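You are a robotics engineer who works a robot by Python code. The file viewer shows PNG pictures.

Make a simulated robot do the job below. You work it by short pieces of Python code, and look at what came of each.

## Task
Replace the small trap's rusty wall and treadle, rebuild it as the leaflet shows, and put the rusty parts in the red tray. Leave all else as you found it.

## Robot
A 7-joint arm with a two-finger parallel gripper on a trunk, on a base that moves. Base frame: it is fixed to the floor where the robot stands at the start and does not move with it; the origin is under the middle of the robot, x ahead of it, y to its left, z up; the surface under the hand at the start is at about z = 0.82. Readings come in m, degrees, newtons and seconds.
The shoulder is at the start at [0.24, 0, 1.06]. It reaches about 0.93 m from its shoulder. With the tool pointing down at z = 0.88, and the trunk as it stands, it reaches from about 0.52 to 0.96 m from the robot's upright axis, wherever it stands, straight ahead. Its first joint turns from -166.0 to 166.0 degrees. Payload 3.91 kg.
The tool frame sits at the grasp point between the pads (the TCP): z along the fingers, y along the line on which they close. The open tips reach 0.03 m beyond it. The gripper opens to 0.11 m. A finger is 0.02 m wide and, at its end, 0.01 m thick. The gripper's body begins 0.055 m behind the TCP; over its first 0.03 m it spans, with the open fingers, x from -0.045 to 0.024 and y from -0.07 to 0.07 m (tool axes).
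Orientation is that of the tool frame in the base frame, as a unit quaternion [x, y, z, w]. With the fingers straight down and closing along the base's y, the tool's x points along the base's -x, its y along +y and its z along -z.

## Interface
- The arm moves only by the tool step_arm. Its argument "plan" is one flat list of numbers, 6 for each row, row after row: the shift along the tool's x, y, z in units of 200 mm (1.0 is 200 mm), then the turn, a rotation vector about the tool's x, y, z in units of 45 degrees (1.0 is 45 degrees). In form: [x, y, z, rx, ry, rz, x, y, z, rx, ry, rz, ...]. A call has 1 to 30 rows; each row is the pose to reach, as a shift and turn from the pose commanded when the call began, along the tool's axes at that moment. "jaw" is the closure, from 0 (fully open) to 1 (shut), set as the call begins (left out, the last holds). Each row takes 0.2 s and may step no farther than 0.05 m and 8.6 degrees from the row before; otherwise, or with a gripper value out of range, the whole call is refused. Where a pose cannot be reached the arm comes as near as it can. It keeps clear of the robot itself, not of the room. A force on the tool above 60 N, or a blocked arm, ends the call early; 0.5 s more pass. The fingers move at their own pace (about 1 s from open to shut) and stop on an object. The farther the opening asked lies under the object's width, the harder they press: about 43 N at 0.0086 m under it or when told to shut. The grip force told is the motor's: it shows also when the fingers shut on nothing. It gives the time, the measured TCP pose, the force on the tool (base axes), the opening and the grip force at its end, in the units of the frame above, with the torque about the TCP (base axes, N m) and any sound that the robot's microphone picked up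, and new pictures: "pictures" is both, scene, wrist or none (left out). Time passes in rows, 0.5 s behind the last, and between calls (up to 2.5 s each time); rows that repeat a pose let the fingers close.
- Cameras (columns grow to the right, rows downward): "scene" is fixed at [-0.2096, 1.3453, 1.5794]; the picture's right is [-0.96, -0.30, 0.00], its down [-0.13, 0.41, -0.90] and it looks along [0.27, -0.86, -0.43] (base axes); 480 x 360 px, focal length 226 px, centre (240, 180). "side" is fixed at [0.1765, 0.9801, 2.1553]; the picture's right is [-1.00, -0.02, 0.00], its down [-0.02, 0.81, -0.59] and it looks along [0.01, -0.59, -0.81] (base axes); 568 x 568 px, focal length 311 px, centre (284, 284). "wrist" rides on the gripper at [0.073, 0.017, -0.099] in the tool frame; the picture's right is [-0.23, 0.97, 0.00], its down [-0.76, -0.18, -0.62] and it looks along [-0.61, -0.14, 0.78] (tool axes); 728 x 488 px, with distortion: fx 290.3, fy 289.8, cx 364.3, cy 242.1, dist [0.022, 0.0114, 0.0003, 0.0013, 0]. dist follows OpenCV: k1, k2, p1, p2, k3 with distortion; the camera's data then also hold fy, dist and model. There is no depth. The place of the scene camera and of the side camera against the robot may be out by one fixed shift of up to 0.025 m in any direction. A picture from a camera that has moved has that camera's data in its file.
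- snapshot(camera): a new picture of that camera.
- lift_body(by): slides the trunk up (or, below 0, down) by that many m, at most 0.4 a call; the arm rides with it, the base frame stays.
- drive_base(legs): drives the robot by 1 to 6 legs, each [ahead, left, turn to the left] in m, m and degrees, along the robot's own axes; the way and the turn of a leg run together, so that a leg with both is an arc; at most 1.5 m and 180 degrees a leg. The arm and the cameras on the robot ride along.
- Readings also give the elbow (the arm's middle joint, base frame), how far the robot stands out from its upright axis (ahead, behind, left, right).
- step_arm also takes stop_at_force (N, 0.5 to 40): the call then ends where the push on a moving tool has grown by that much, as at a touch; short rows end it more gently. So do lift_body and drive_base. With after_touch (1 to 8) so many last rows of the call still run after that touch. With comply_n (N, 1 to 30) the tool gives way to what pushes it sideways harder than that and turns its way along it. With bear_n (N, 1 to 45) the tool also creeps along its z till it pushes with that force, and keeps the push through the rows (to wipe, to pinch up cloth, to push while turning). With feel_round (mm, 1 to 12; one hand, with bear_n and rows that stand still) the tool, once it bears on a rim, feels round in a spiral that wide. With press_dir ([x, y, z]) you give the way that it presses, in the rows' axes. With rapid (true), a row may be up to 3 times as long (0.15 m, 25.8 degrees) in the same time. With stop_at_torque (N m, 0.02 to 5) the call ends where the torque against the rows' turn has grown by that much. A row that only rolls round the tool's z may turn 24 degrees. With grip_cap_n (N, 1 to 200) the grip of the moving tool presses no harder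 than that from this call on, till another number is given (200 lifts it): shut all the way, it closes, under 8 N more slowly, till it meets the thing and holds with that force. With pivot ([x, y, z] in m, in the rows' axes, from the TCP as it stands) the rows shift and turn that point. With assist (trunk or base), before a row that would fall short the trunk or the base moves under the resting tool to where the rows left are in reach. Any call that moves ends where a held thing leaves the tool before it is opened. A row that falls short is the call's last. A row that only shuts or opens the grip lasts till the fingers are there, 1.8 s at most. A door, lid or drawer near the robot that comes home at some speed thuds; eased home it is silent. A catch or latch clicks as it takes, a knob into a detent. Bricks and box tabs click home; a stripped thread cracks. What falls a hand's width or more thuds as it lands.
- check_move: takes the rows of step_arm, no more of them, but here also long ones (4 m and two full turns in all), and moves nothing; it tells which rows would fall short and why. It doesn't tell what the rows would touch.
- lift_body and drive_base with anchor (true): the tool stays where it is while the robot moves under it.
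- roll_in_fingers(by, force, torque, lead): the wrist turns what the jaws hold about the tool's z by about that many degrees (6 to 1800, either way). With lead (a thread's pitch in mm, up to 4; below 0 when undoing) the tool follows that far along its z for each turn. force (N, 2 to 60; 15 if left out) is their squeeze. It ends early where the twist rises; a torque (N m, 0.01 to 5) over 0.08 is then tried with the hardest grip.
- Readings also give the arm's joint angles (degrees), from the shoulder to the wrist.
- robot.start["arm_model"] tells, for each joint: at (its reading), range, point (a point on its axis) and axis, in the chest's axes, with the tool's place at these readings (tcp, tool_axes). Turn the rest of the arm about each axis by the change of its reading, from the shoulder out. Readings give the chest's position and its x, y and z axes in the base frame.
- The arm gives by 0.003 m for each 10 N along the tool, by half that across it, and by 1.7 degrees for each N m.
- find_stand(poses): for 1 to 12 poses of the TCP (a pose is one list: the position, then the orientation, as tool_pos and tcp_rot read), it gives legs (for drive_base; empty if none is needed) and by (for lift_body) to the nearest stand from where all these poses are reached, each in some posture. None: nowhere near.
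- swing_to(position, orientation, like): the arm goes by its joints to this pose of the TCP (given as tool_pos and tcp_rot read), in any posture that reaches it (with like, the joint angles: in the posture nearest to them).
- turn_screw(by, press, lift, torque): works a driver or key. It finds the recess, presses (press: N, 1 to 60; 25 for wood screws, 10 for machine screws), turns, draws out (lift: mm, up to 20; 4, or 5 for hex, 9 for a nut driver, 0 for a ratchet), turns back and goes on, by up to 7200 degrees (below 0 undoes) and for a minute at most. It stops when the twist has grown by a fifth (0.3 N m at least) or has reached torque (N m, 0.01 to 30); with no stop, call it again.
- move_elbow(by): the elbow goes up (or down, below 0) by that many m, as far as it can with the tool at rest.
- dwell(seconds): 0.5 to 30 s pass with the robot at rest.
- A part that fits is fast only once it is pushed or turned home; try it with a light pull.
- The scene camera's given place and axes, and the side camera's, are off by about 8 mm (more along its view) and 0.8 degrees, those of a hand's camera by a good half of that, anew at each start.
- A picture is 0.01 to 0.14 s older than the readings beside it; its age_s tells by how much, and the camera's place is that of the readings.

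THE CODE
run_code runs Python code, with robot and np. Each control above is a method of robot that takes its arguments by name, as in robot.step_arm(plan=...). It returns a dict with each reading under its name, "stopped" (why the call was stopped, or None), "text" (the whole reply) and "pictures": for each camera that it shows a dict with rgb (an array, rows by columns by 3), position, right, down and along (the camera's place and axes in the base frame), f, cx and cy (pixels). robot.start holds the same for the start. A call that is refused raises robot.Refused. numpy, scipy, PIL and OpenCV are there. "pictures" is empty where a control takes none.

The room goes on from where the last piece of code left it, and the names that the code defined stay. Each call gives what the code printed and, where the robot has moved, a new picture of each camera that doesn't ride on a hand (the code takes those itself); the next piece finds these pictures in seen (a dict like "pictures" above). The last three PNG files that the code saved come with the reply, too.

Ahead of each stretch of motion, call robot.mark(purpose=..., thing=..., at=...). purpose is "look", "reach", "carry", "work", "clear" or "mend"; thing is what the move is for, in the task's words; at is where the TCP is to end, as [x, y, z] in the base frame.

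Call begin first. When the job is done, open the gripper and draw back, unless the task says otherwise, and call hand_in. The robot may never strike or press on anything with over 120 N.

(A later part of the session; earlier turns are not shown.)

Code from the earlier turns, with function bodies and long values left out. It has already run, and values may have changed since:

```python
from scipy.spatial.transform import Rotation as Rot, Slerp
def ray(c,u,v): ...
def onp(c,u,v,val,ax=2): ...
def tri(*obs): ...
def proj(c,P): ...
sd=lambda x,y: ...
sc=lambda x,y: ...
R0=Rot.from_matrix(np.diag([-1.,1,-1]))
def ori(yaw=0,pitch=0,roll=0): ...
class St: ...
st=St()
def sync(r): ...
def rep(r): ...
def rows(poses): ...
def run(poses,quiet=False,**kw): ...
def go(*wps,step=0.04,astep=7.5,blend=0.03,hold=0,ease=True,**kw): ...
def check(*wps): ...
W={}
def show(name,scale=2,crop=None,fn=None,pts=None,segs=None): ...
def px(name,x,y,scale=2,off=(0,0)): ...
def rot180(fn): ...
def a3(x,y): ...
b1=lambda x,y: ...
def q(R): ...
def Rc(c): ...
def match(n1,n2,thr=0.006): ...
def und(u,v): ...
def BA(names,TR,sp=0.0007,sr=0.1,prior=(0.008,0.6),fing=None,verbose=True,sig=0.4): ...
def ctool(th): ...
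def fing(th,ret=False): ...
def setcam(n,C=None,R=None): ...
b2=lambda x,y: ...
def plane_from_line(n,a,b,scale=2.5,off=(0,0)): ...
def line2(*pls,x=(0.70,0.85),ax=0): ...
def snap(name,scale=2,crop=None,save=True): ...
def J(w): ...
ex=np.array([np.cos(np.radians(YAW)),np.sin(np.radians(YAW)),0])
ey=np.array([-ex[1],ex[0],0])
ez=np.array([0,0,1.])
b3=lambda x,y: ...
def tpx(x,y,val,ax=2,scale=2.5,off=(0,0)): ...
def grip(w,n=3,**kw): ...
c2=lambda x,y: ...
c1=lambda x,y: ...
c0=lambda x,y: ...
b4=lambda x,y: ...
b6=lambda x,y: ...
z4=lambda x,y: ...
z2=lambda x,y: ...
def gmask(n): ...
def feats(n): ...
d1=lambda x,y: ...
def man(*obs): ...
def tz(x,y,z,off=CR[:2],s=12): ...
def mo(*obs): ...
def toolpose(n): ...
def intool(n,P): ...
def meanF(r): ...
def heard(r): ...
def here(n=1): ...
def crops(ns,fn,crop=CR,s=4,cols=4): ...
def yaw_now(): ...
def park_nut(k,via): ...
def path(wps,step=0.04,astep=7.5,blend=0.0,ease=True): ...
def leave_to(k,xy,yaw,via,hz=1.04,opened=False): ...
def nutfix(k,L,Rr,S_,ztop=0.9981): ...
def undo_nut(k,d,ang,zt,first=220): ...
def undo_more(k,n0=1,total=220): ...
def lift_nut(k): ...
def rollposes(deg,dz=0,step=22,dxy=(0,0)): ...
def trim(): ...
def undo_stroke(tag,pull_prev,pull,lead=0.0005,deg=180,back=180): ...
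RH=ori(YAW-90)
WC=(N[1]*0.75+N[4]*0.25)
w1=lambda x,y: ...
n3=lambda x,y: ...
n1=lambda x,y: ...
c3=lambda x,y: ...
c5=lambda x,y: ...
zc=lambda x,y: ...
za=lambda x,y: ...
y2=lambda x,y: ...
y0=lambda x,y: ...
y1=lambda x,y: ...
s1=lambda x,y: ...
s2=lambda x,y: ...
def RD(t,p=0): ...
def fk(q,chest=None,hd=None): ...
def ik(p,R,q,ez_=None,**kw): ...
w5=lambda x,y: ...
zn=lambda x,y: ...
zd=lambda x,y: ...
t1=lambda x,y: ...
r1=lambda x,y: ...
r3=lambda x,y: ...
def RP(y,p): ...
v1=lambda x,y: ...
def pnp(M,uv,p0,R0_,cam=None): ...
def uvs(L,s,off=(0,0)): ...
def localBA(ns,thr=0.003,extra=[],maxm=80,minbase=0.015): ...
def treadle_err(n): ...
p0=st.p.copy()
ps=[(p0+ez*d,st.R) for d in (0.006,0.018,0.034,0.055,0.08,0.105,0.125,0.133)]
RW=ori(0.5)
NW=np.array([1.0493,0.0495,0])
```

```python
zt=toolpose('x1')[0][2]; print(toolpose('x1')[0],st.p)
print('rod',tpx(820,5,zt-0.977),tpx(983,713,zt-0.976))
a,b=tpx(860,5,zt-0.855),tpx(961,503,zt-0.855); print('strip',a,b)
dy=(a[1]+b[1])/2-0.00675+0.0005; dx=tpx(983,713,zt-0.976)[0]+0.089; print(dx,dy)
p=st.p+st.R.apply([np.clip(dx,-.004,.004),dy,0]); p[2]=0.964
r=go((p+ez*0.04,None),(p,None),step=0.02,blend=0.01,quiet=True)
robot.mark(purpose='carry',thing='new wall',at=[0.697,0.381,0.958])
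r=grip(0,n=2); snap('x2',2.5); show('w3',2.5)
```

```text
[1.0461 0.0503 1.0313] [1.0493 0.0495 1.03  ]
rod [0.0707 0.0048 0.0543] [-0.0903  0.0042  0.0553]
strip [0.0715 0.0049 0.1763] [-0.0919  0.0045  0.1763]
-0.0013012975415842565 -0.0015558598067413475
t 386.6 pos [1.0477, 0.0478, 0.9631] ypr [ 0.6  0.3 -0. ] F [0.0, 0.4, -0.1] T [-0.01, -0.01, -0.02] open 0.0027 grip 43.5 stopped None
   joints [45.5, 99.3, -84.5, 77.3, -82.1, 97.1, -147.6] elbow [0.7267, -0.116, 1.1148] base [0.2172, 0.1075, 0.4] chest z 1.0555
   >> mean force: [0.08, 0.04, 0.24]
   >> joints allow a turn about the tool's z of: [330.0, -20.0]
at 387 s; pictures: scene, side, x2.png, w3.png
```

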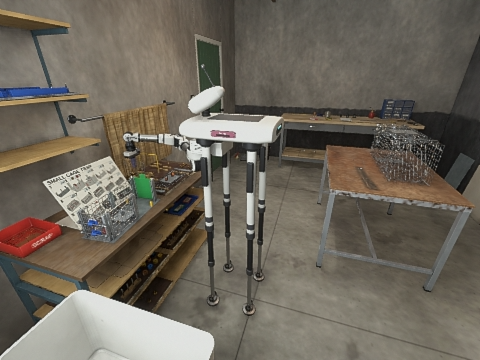

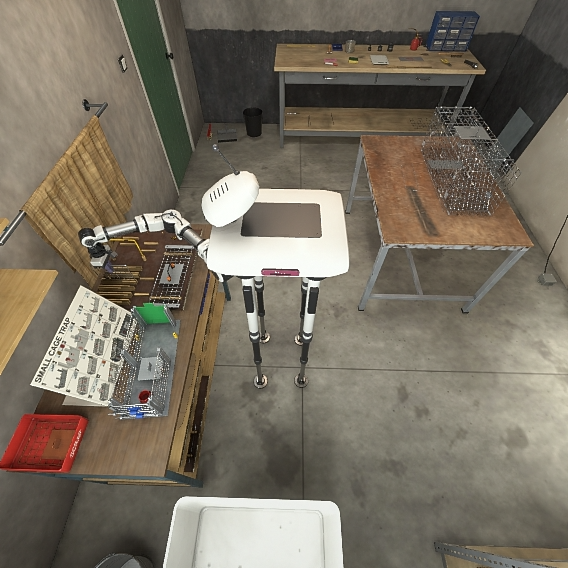

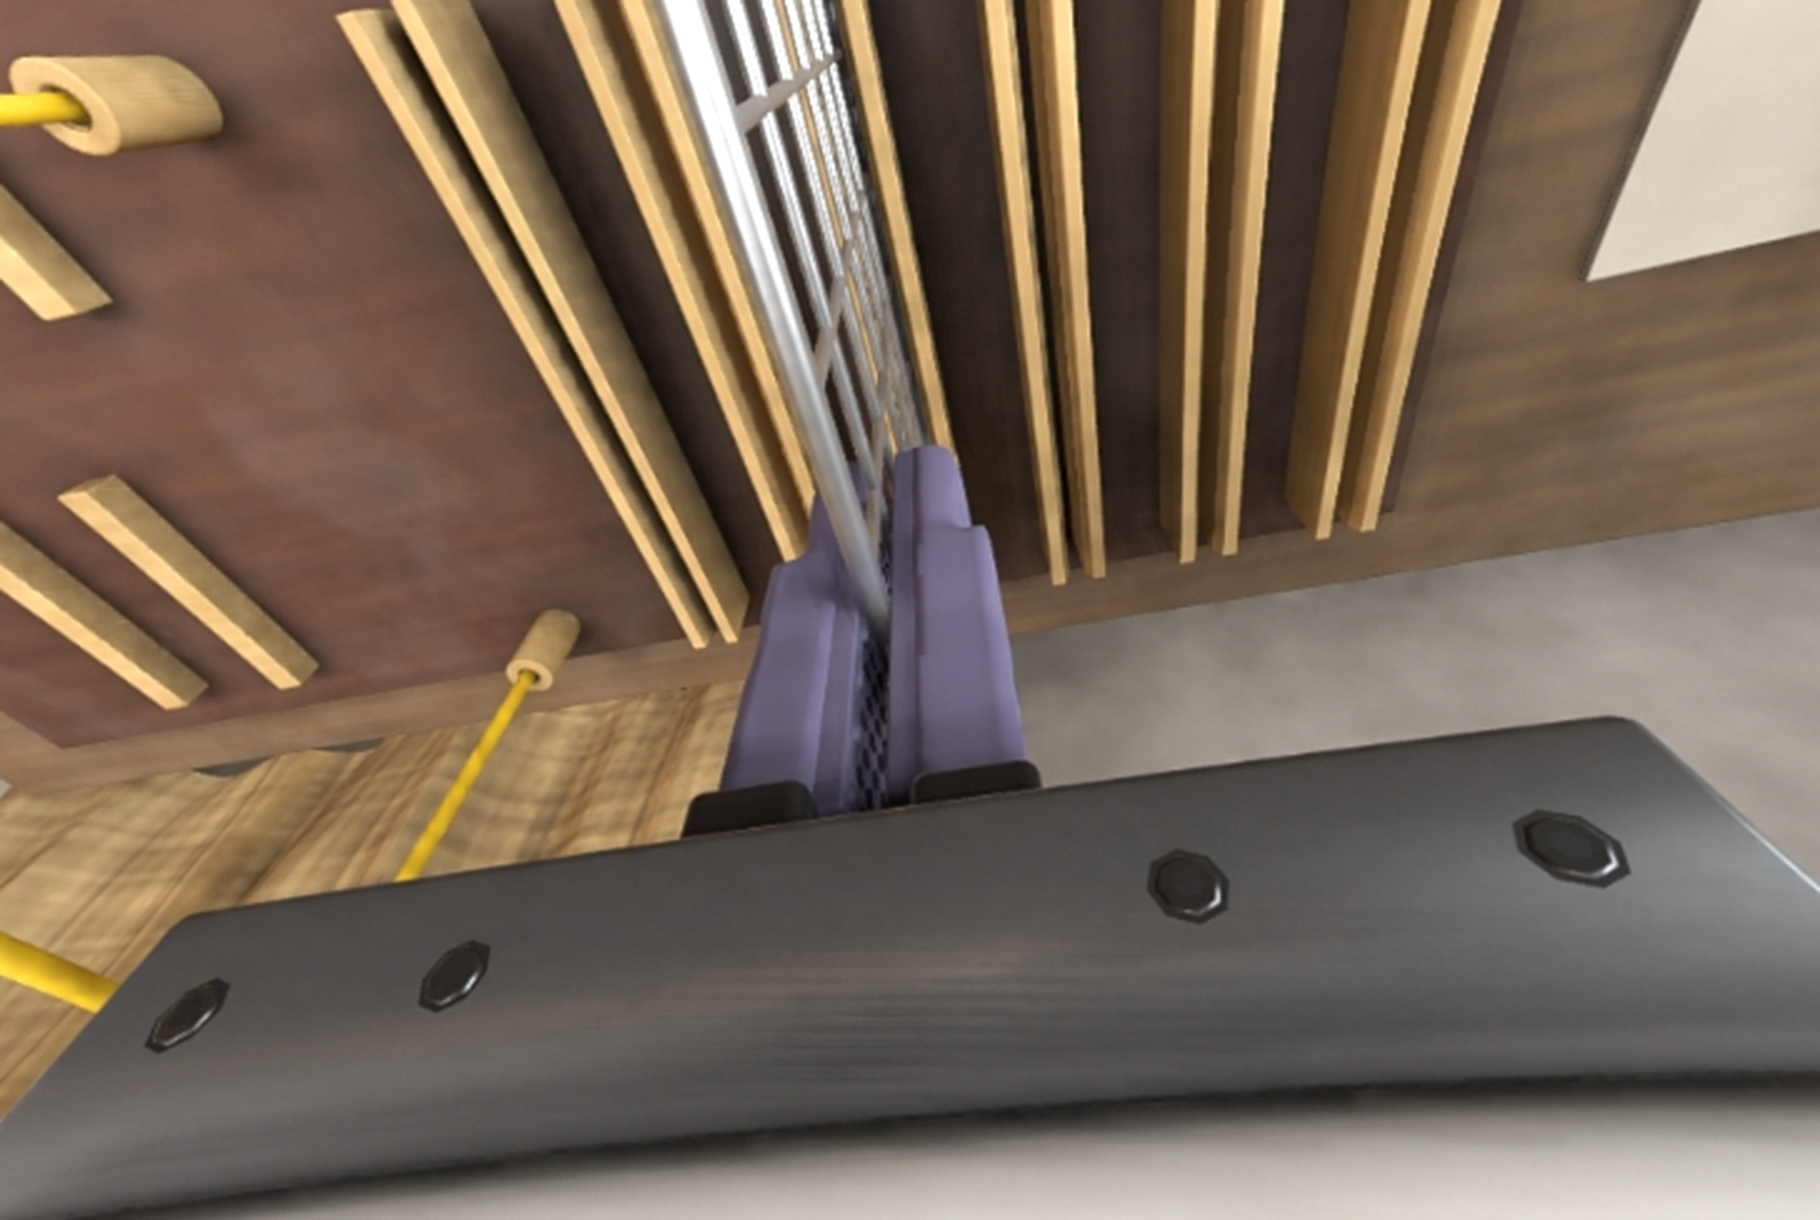

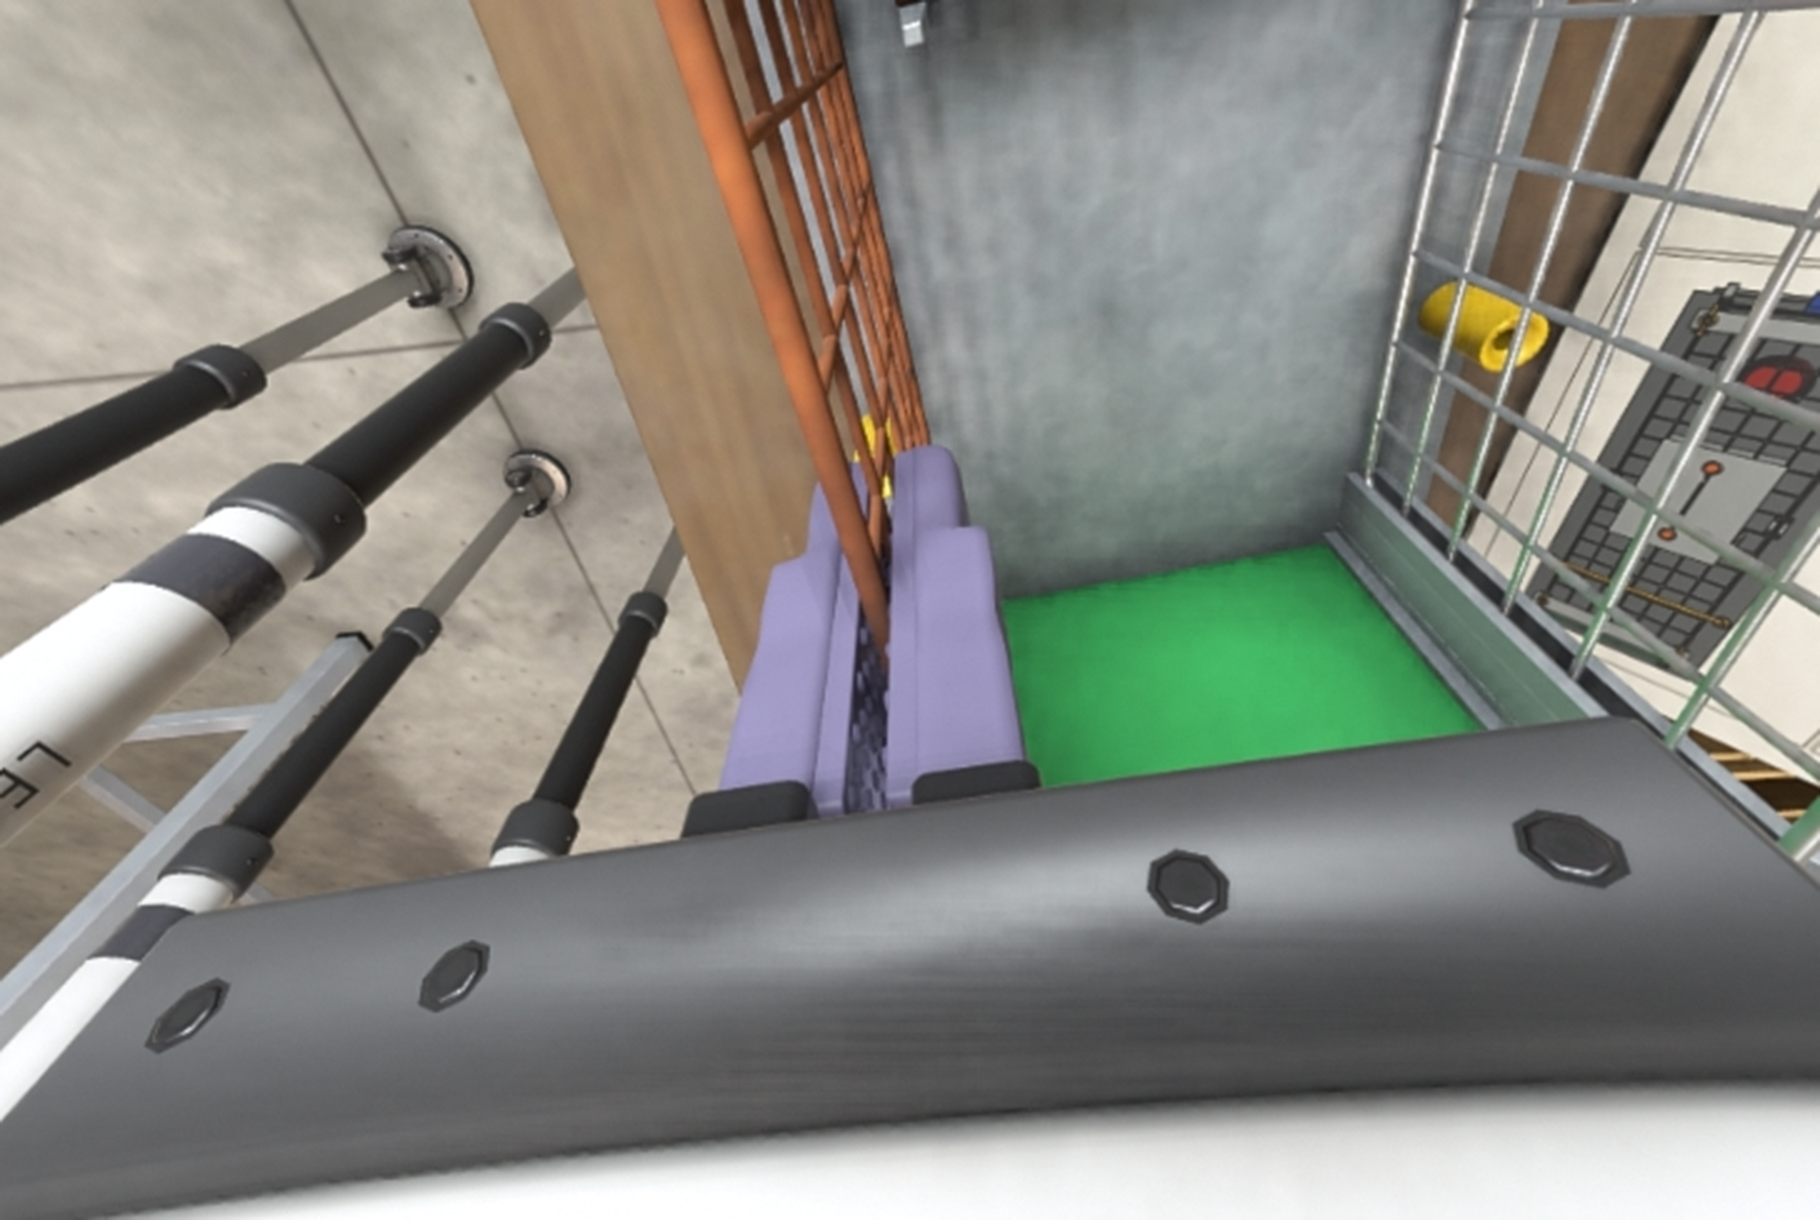

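```python
pw4,Rw4=toolpose('w4'); pw3,Rw3=toolpose('w3'); print(pw4,pw3,(Rw4*R0.inv()).as_euler('ZYX',degrees=True),(Rw3*R0.inv()).as_euler('ZYX',degrees=True),WC)
r=go((st.p+ez*0.035,None),step=0.008,ease=False,stop_at_force=8,quiet=True); assert not r['stopped']
tgt=np.array([WC[0],WC[1]+0.0005,1.125])
r=go(([1.03,0.045,1.10],RW),([0.90,0.12,1.165],ori(-30)),(tgt+ez*0.045,RH),(tgt,RH),step=0.04,astep=7,blend=0.035,hold=1)
snap('x3',2.5); show('w4',2.5)
```

```text
[0.6983 0.3828 1.1164] [0.697  0.3832 0.9603] [-84.383   -0.0015   0.126 ] [-84.1467  -0.0785   0.2681] [0.6977 0.3799 0.    ]
t 392.6 pos [0.6958, 0.3818, 1.1216] ypr [-84.   -0.5   0. ] F [0.4, -0.1, -1.1] T [-0.01, -0.01, 0.0] open 0.0027 grip 42.9 stopped None
   joints [18.6, 116.0, -61.0, 113.7, -53.9, 102.6, 10.3] elbow [0.7657, 0.0392, 1.226] base [0.2172, 0.1075, 0.4] chest z 1.0541
   >> joints allow a turn about the tool's z of: [160.0, -190.0]
at 393 s; pictures: scene, side, x3.png, w4.png
```

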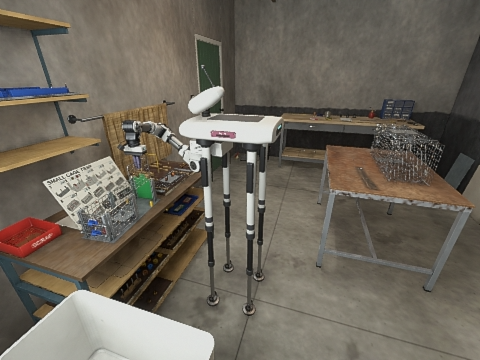

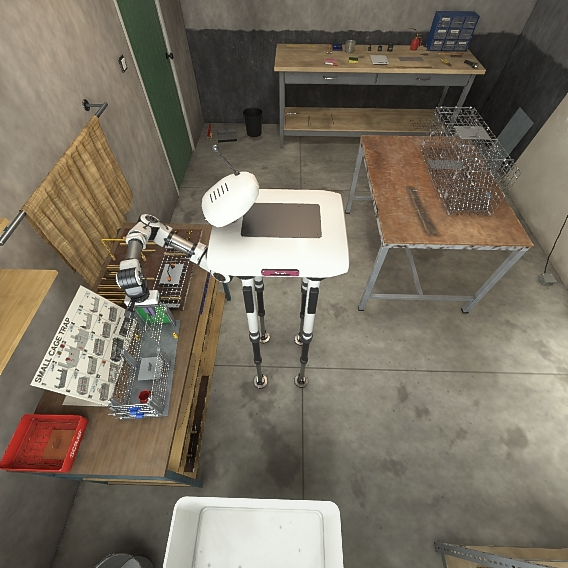

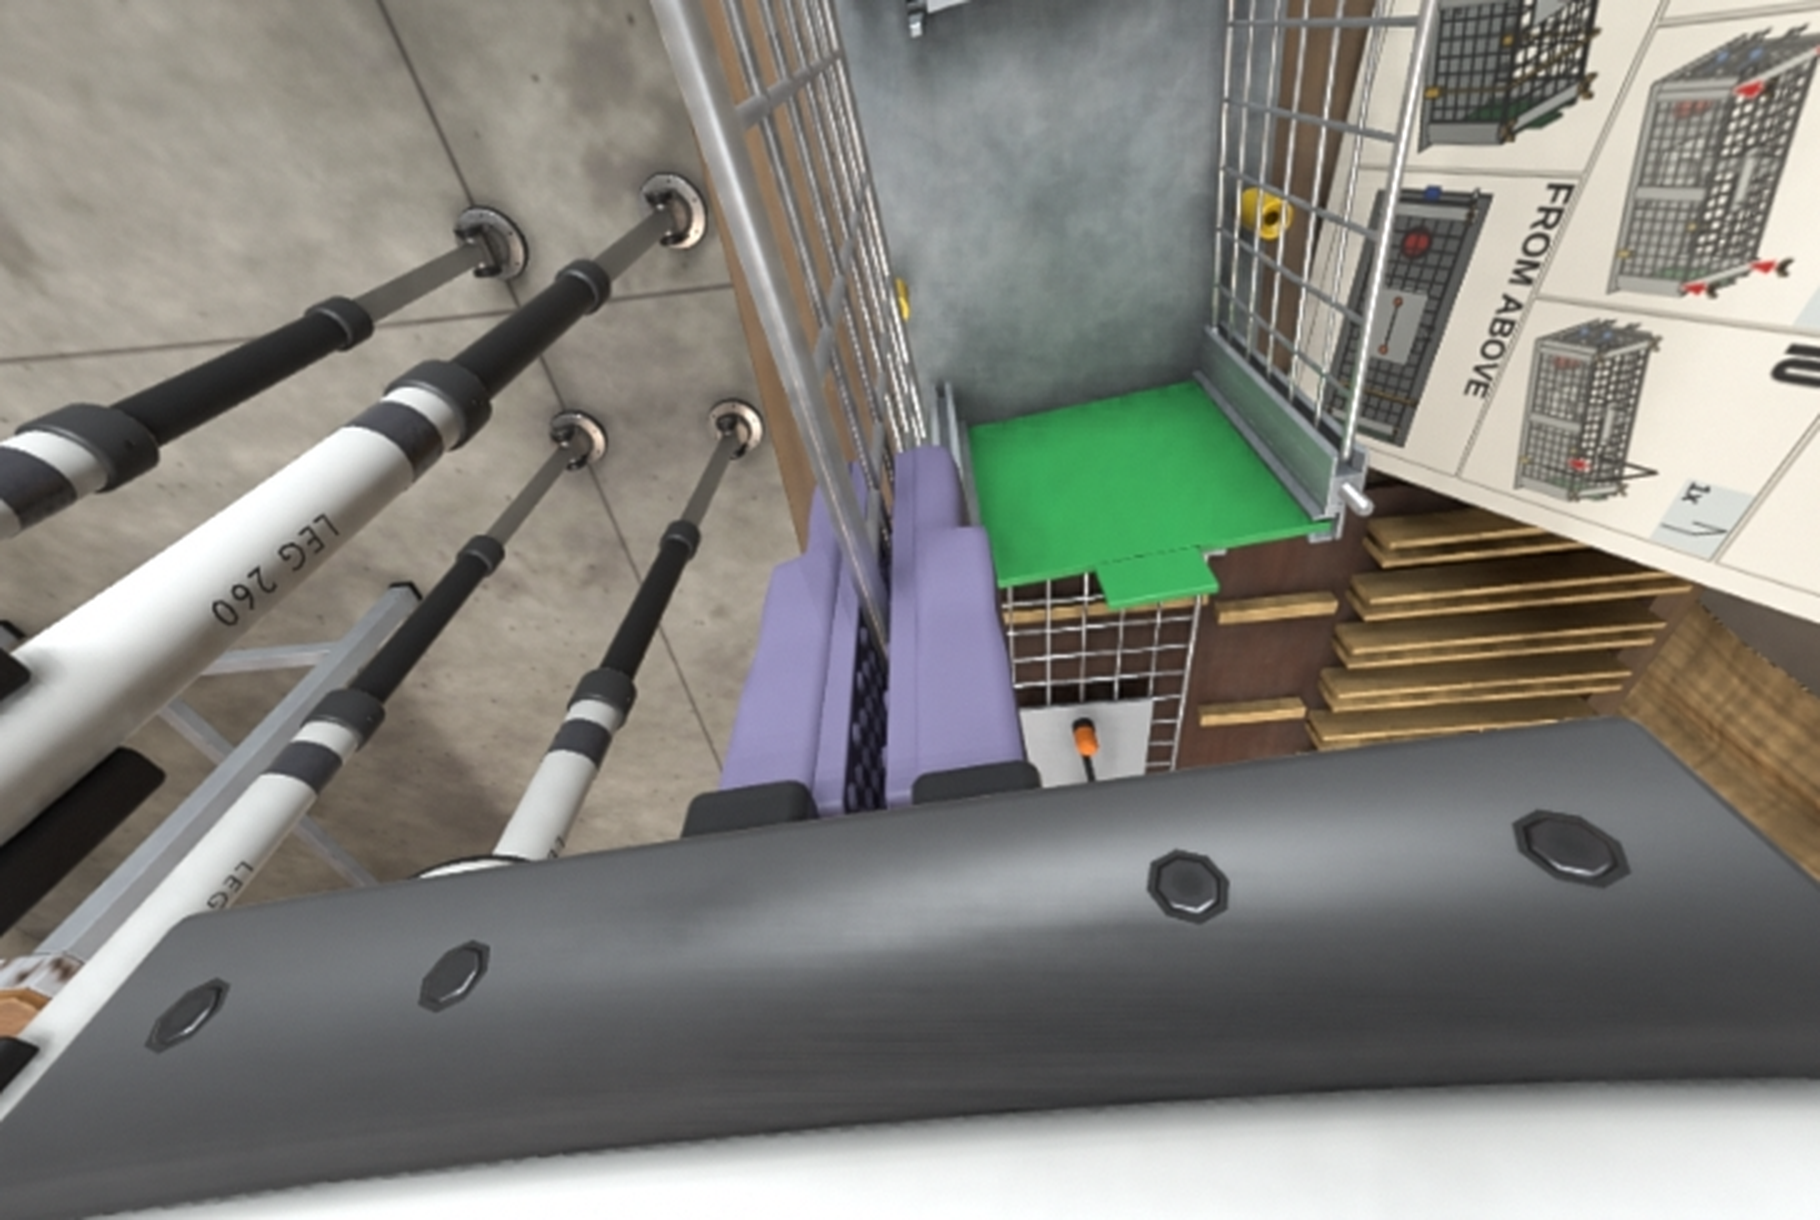

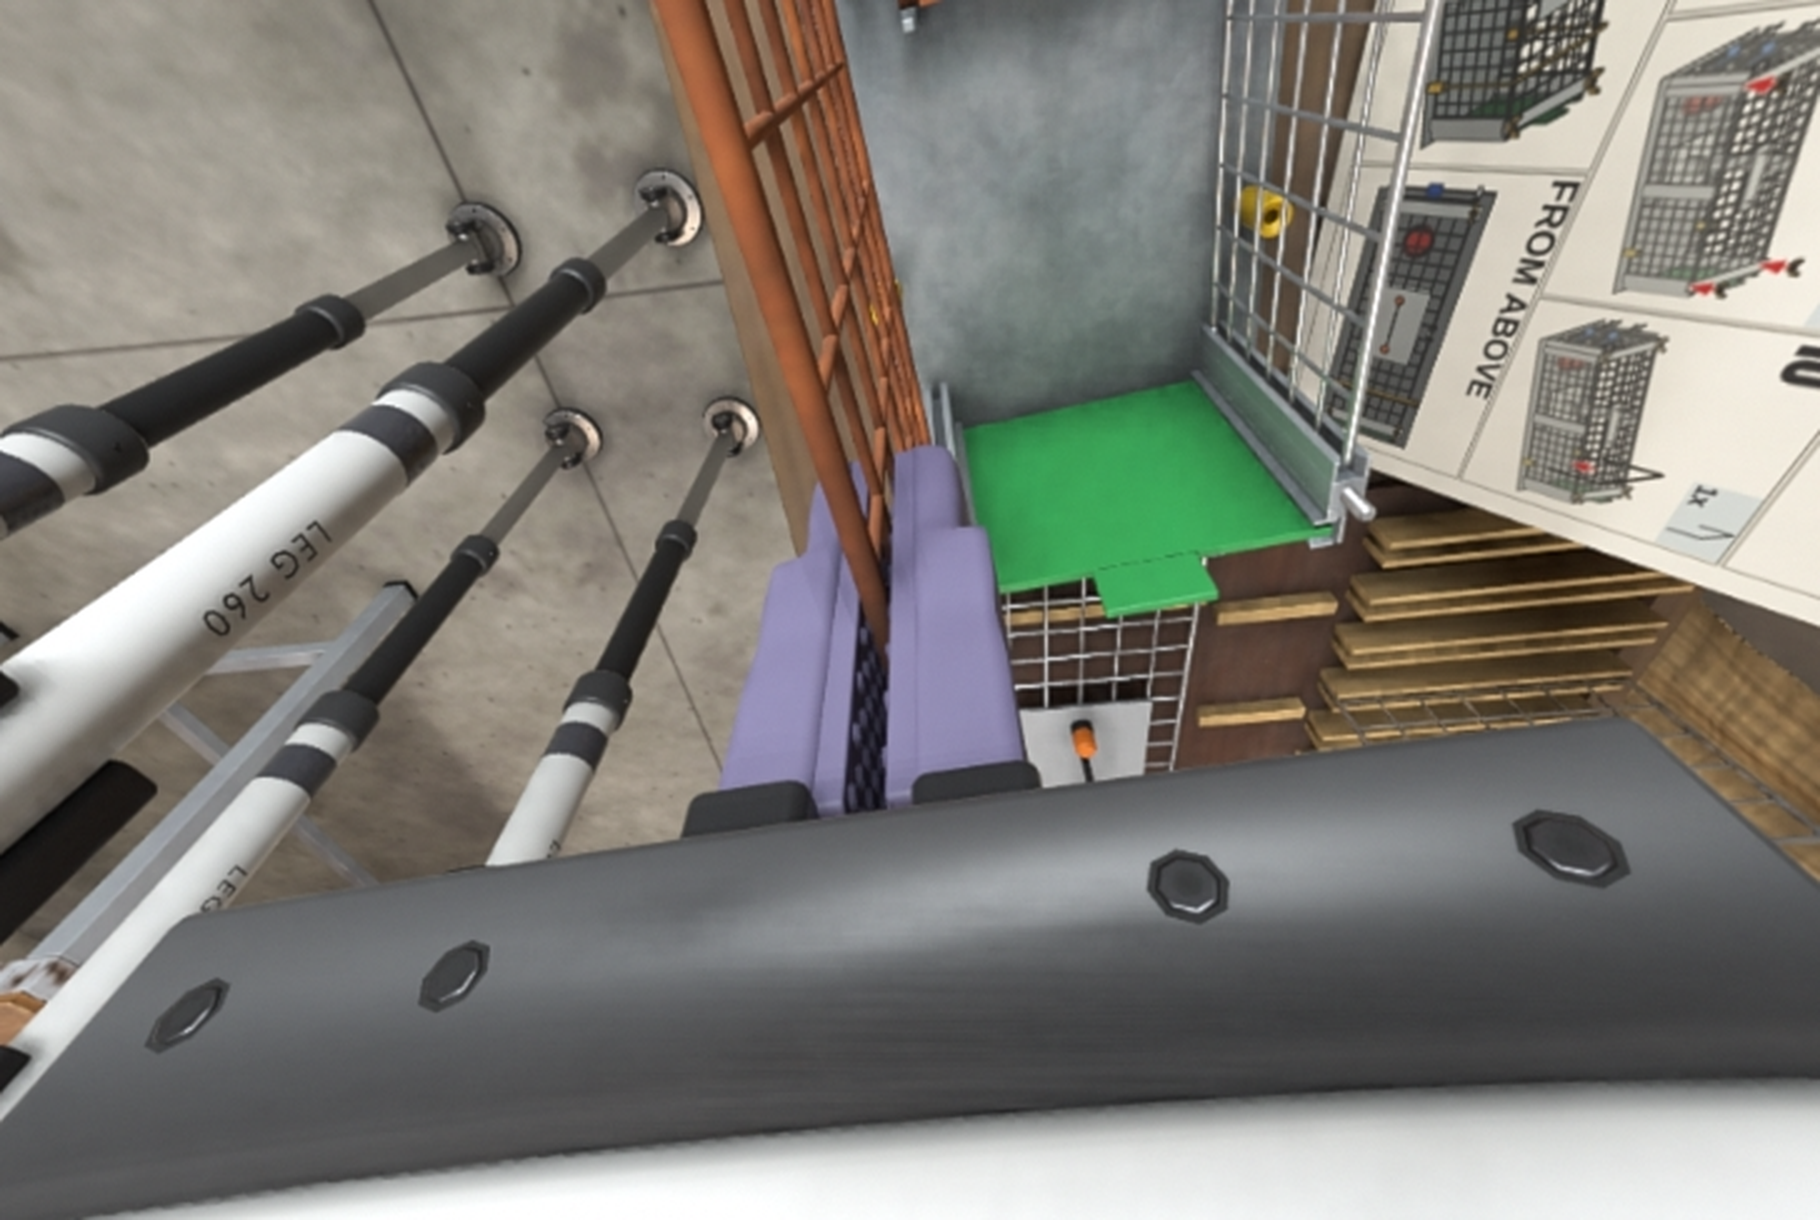

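```python
ns=['a3','d1','r1','t7','t1','v9','w1','w2','w3','w4','x3']
X=localBA(ns,minbase=0.004)
show('x3',10,(280,0,380,110),'f1.png'); show('w4',10,(280,0,380,110),'f2.png'); show('v9',10,(215,205,285,275),'f3.png')
for n in ('w3','w4','x3'):
    p,R=toolpose(n); print(n,p,(R*R0.inv()).as_euler('ZYX',degrees=True))
```

```text
a3 39; d1 37; r1 13; t7 4; t1 5; v9 7; w1 69; w2 10; w3 8; w4 80; 
median 0.0918324185013755
a3 [ 0.9 -0.5 -0.2] [ 0.03  0.48 -0.02] | d1 [-0.3  0.2  0.7] [-0.23  0.04 -0.19] | r1 [0.2 1.4 0.7] [-0.11 -0.03  0.01] | t7 [-1.8  0.3 -0.9] [ 0.01 -0.28  0.07] | t1 [-0.3 -0.3 -0.3] [-0.07 -0.34  0.13] | v9 [-0.8  0.8 -0.7] [-0.13 -0.25  0.08] | w1 [1.4 0.1 0.5] [-0.01  0.19 -0.09] | w2 [ 0.3 -0.5  0.3] [ 0.32  0.07 -0.18] | w3 [ 0.1 -1.6 -0.2] [0.27 0.02 0.16] | w4 [0.4 0.1 1.2] [ 0.12  0.23 -0.21] | x3 [-0.2  0.1 -1.1] [ 0.27 -0.15 -0.01] | 
w3 [0.6971 0.3816 0.9601] [-83.9915   0.188    0.2721]
w4 [0.6986 0.3824 1.1171] [-84.3162   0.121    0.0128]
x3 [0.6951 0.3815 1.1222] [-84.0824   0.5819   0.2399]
at 393 s; pictures: f1.png, f2.png, f3.png
```

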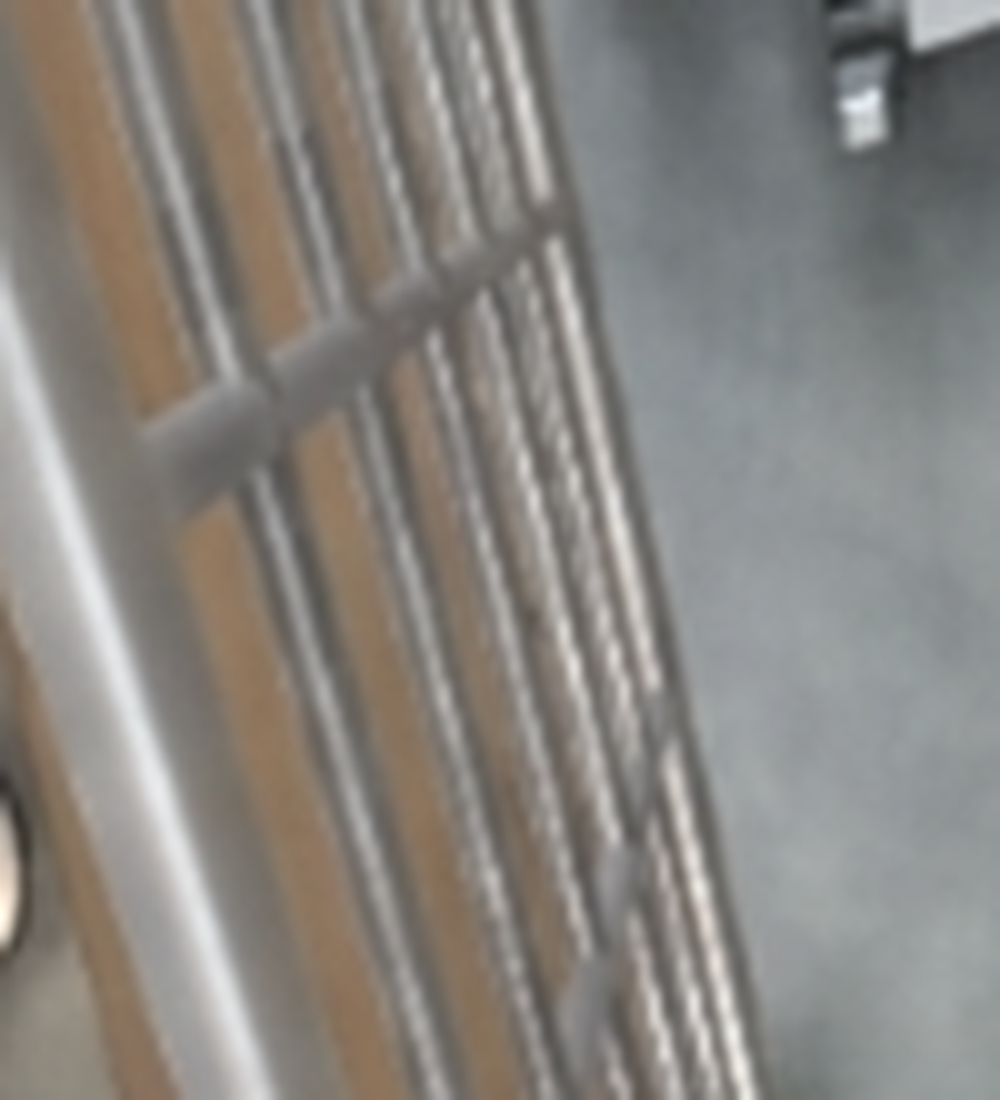

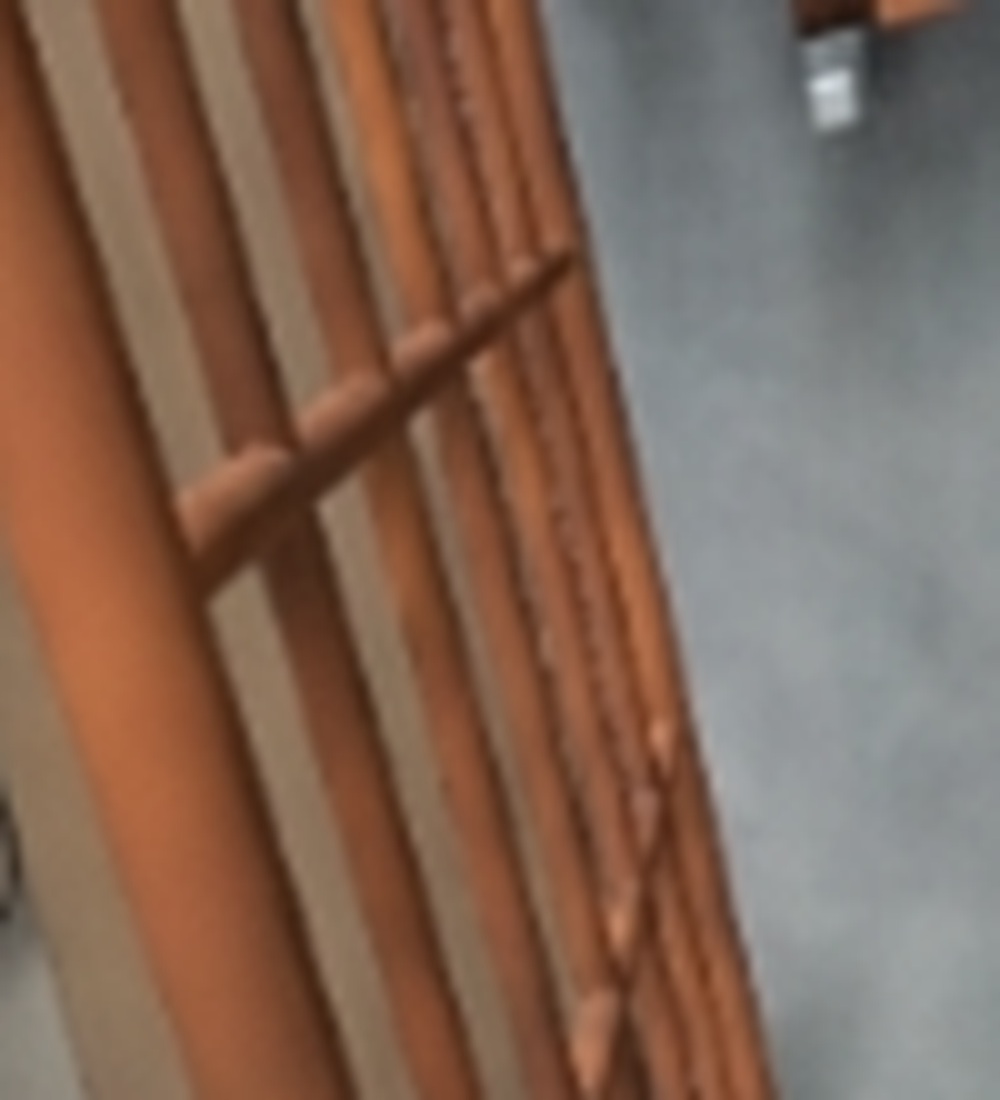

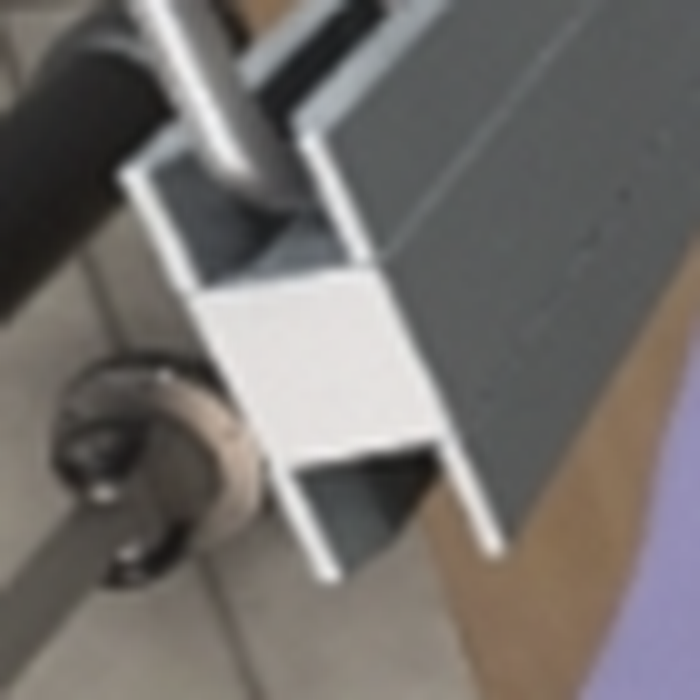

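```python
print(st.p, ex, ey)
snap('x4',2)
```

```text
[0.6977 0.3804 1.125 ] [0.9946 0.1037 0.    ] [-0.1037  0.9946  0.    ]
at 393 s; pictures: x4.png
```

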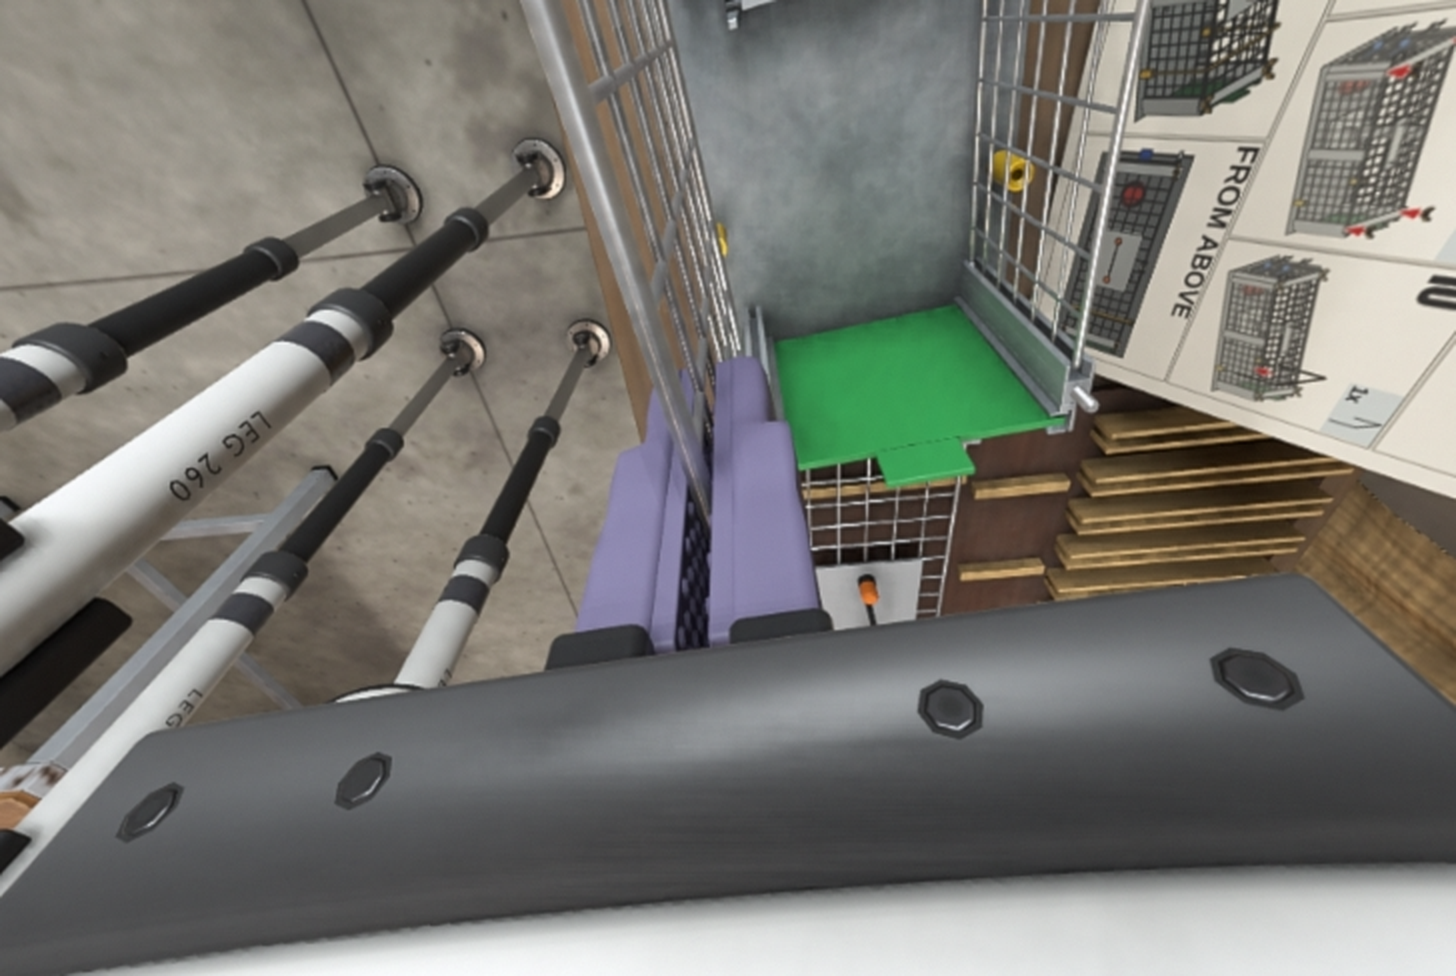

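```python
for n in ['w3','w4','x3']:
    p,R=toolpose(n)
    off=np.array([0.0013,-0.0002,0]) if n=='x3' else np.zeros(3)
    print(n,np.round(p,4),np.round(W[n]['tcp'],4),np.round(W[n]['cmd'][0],4),np.round(R.apply([0,0,1]),4))
    for xx in (-0.09,0,0.09):
        q=p+R.apply(np.array([xx,0,0.135])+off)-np.array([*WC[:2],0])
        print('    ',xx,np.round([q@ex*1000,q@ey*1000,q[2]*1000],1))
print(st.r['tool_pos'],Rot.from_quat(st.r['tcp_rot']).apply([0,0,1]))
show('w4',2,fn='a.png')
```

```text
w3 [0.6971 0.3816 0.9601] [0.6968 0.3812 0.9583] [0.699 0.383 0.96 ] [ 0.0044  0.0038 -1.    ]
     -0.09 [  0.3 -87.8 824.8]
     0 [  0.2   2.2 825.1]
     0.09 [  0.1  92.2 825.4]
w4 [0.6986 0.3824 1.1171] [0.6969 0.3824 1.1162] [0.699 0.383 1.117] [ 0.      0.0021 -1.    ]
     -0.09 [  0.8 -87.3 981.9]
     0 [  1.2   2.7 982.1]
     0.09 [  1.6  92.7 982.3]
x3 [0.6951 0.3815 1.1222] [0.6958 0.3818 1.1216] [0.6977 0.3804 1.125 ] [ 0.0031  0.0105 -0.9999]
     -0.09 [ -2.1 -85.5 986.3]
     0 [ -2.    4.5 987.2]
     0.09 [ -2.   94.5 988.1]
[0.6958, 0.3818, 1.1216] [-0.0004  0.0085 -1.    ]
at 393 s; pictures: a.png
```

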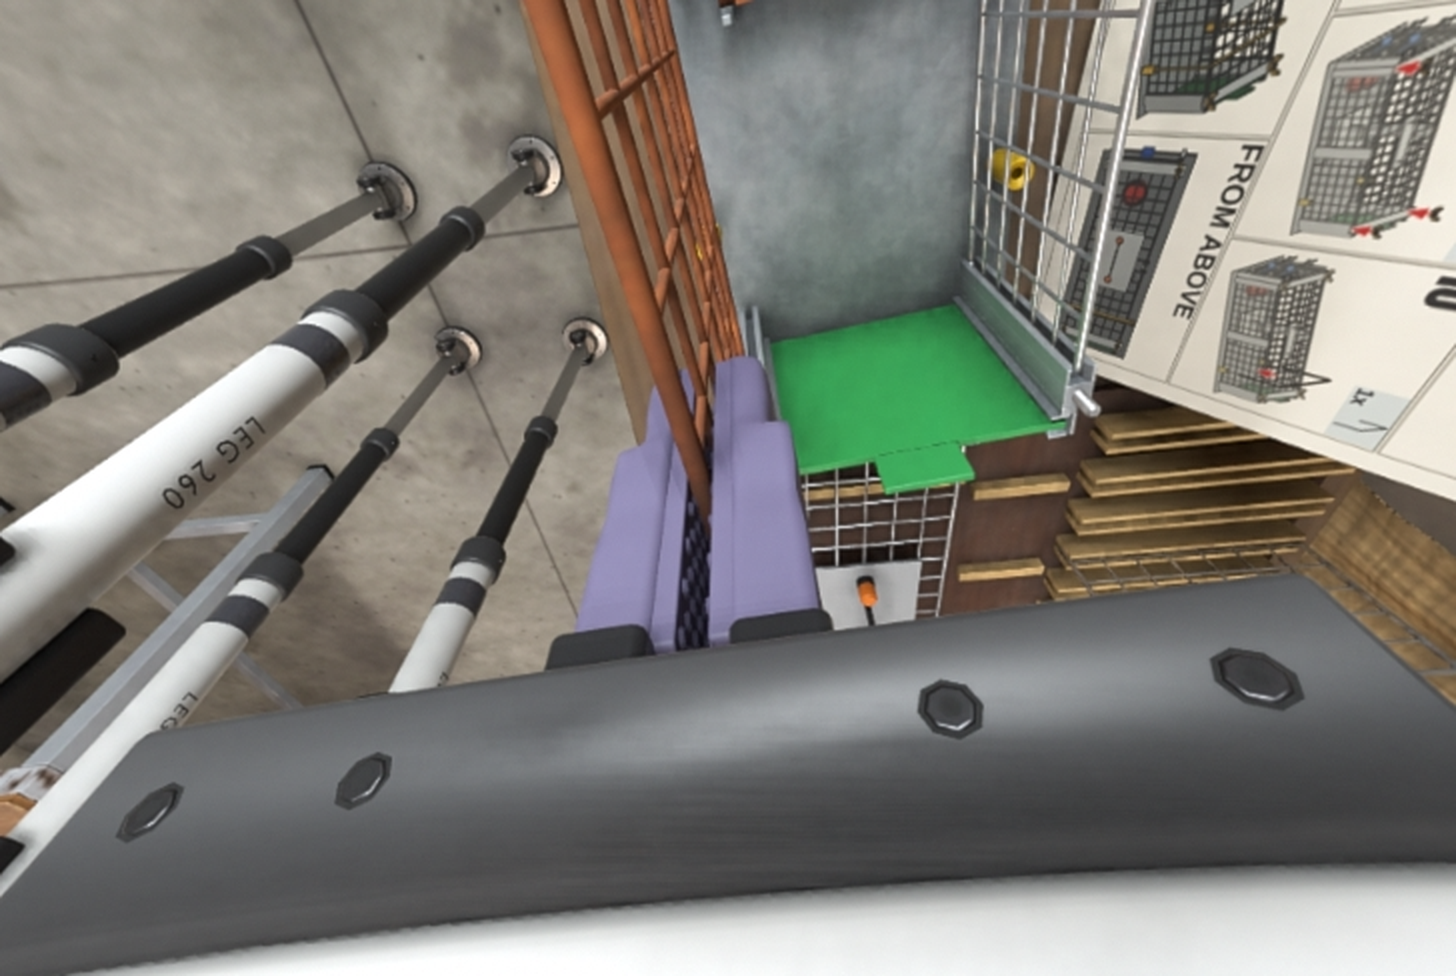

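```python
robot.mark(purpose='carry',thing='new wall',at=[0.7005,0.3796,0.961])
Rn=Rot.from_rotvec(np.radians(-0.43)*ex)*st.R
p1=st.p+ex*0.0027-ey*0.0011
pa=p1.copy(); pa[2]=1.120
pb=p1.copy(); pb[2]=1.095
r=go((pa,Rn),(pb,Rn),step=0.005,blend=0.001,stop_at_force=4)
snap('x5',2)
```

```text
t 394.6 pos [0.6974, 0.3809, 1.0932] ypr [-84.    0.3   0.2] F [0.5, -0.4, -0.7] T [-0.02, -0.01, -0.05] open 0.0027 grip 42.5 stopped None
   joints [19.0, 114.3, -63.7, 116.8, -56.2, 100.4, 10.8] elbow [0.7684, 0.0369, 1.2162] base [0.2172, 0.1075, 0.4] chest z 1.054
   >> joints allow a turn about the tool's z of: [160.0, -190.0]
at 395 s; pictures: scene, side, x5.png
```

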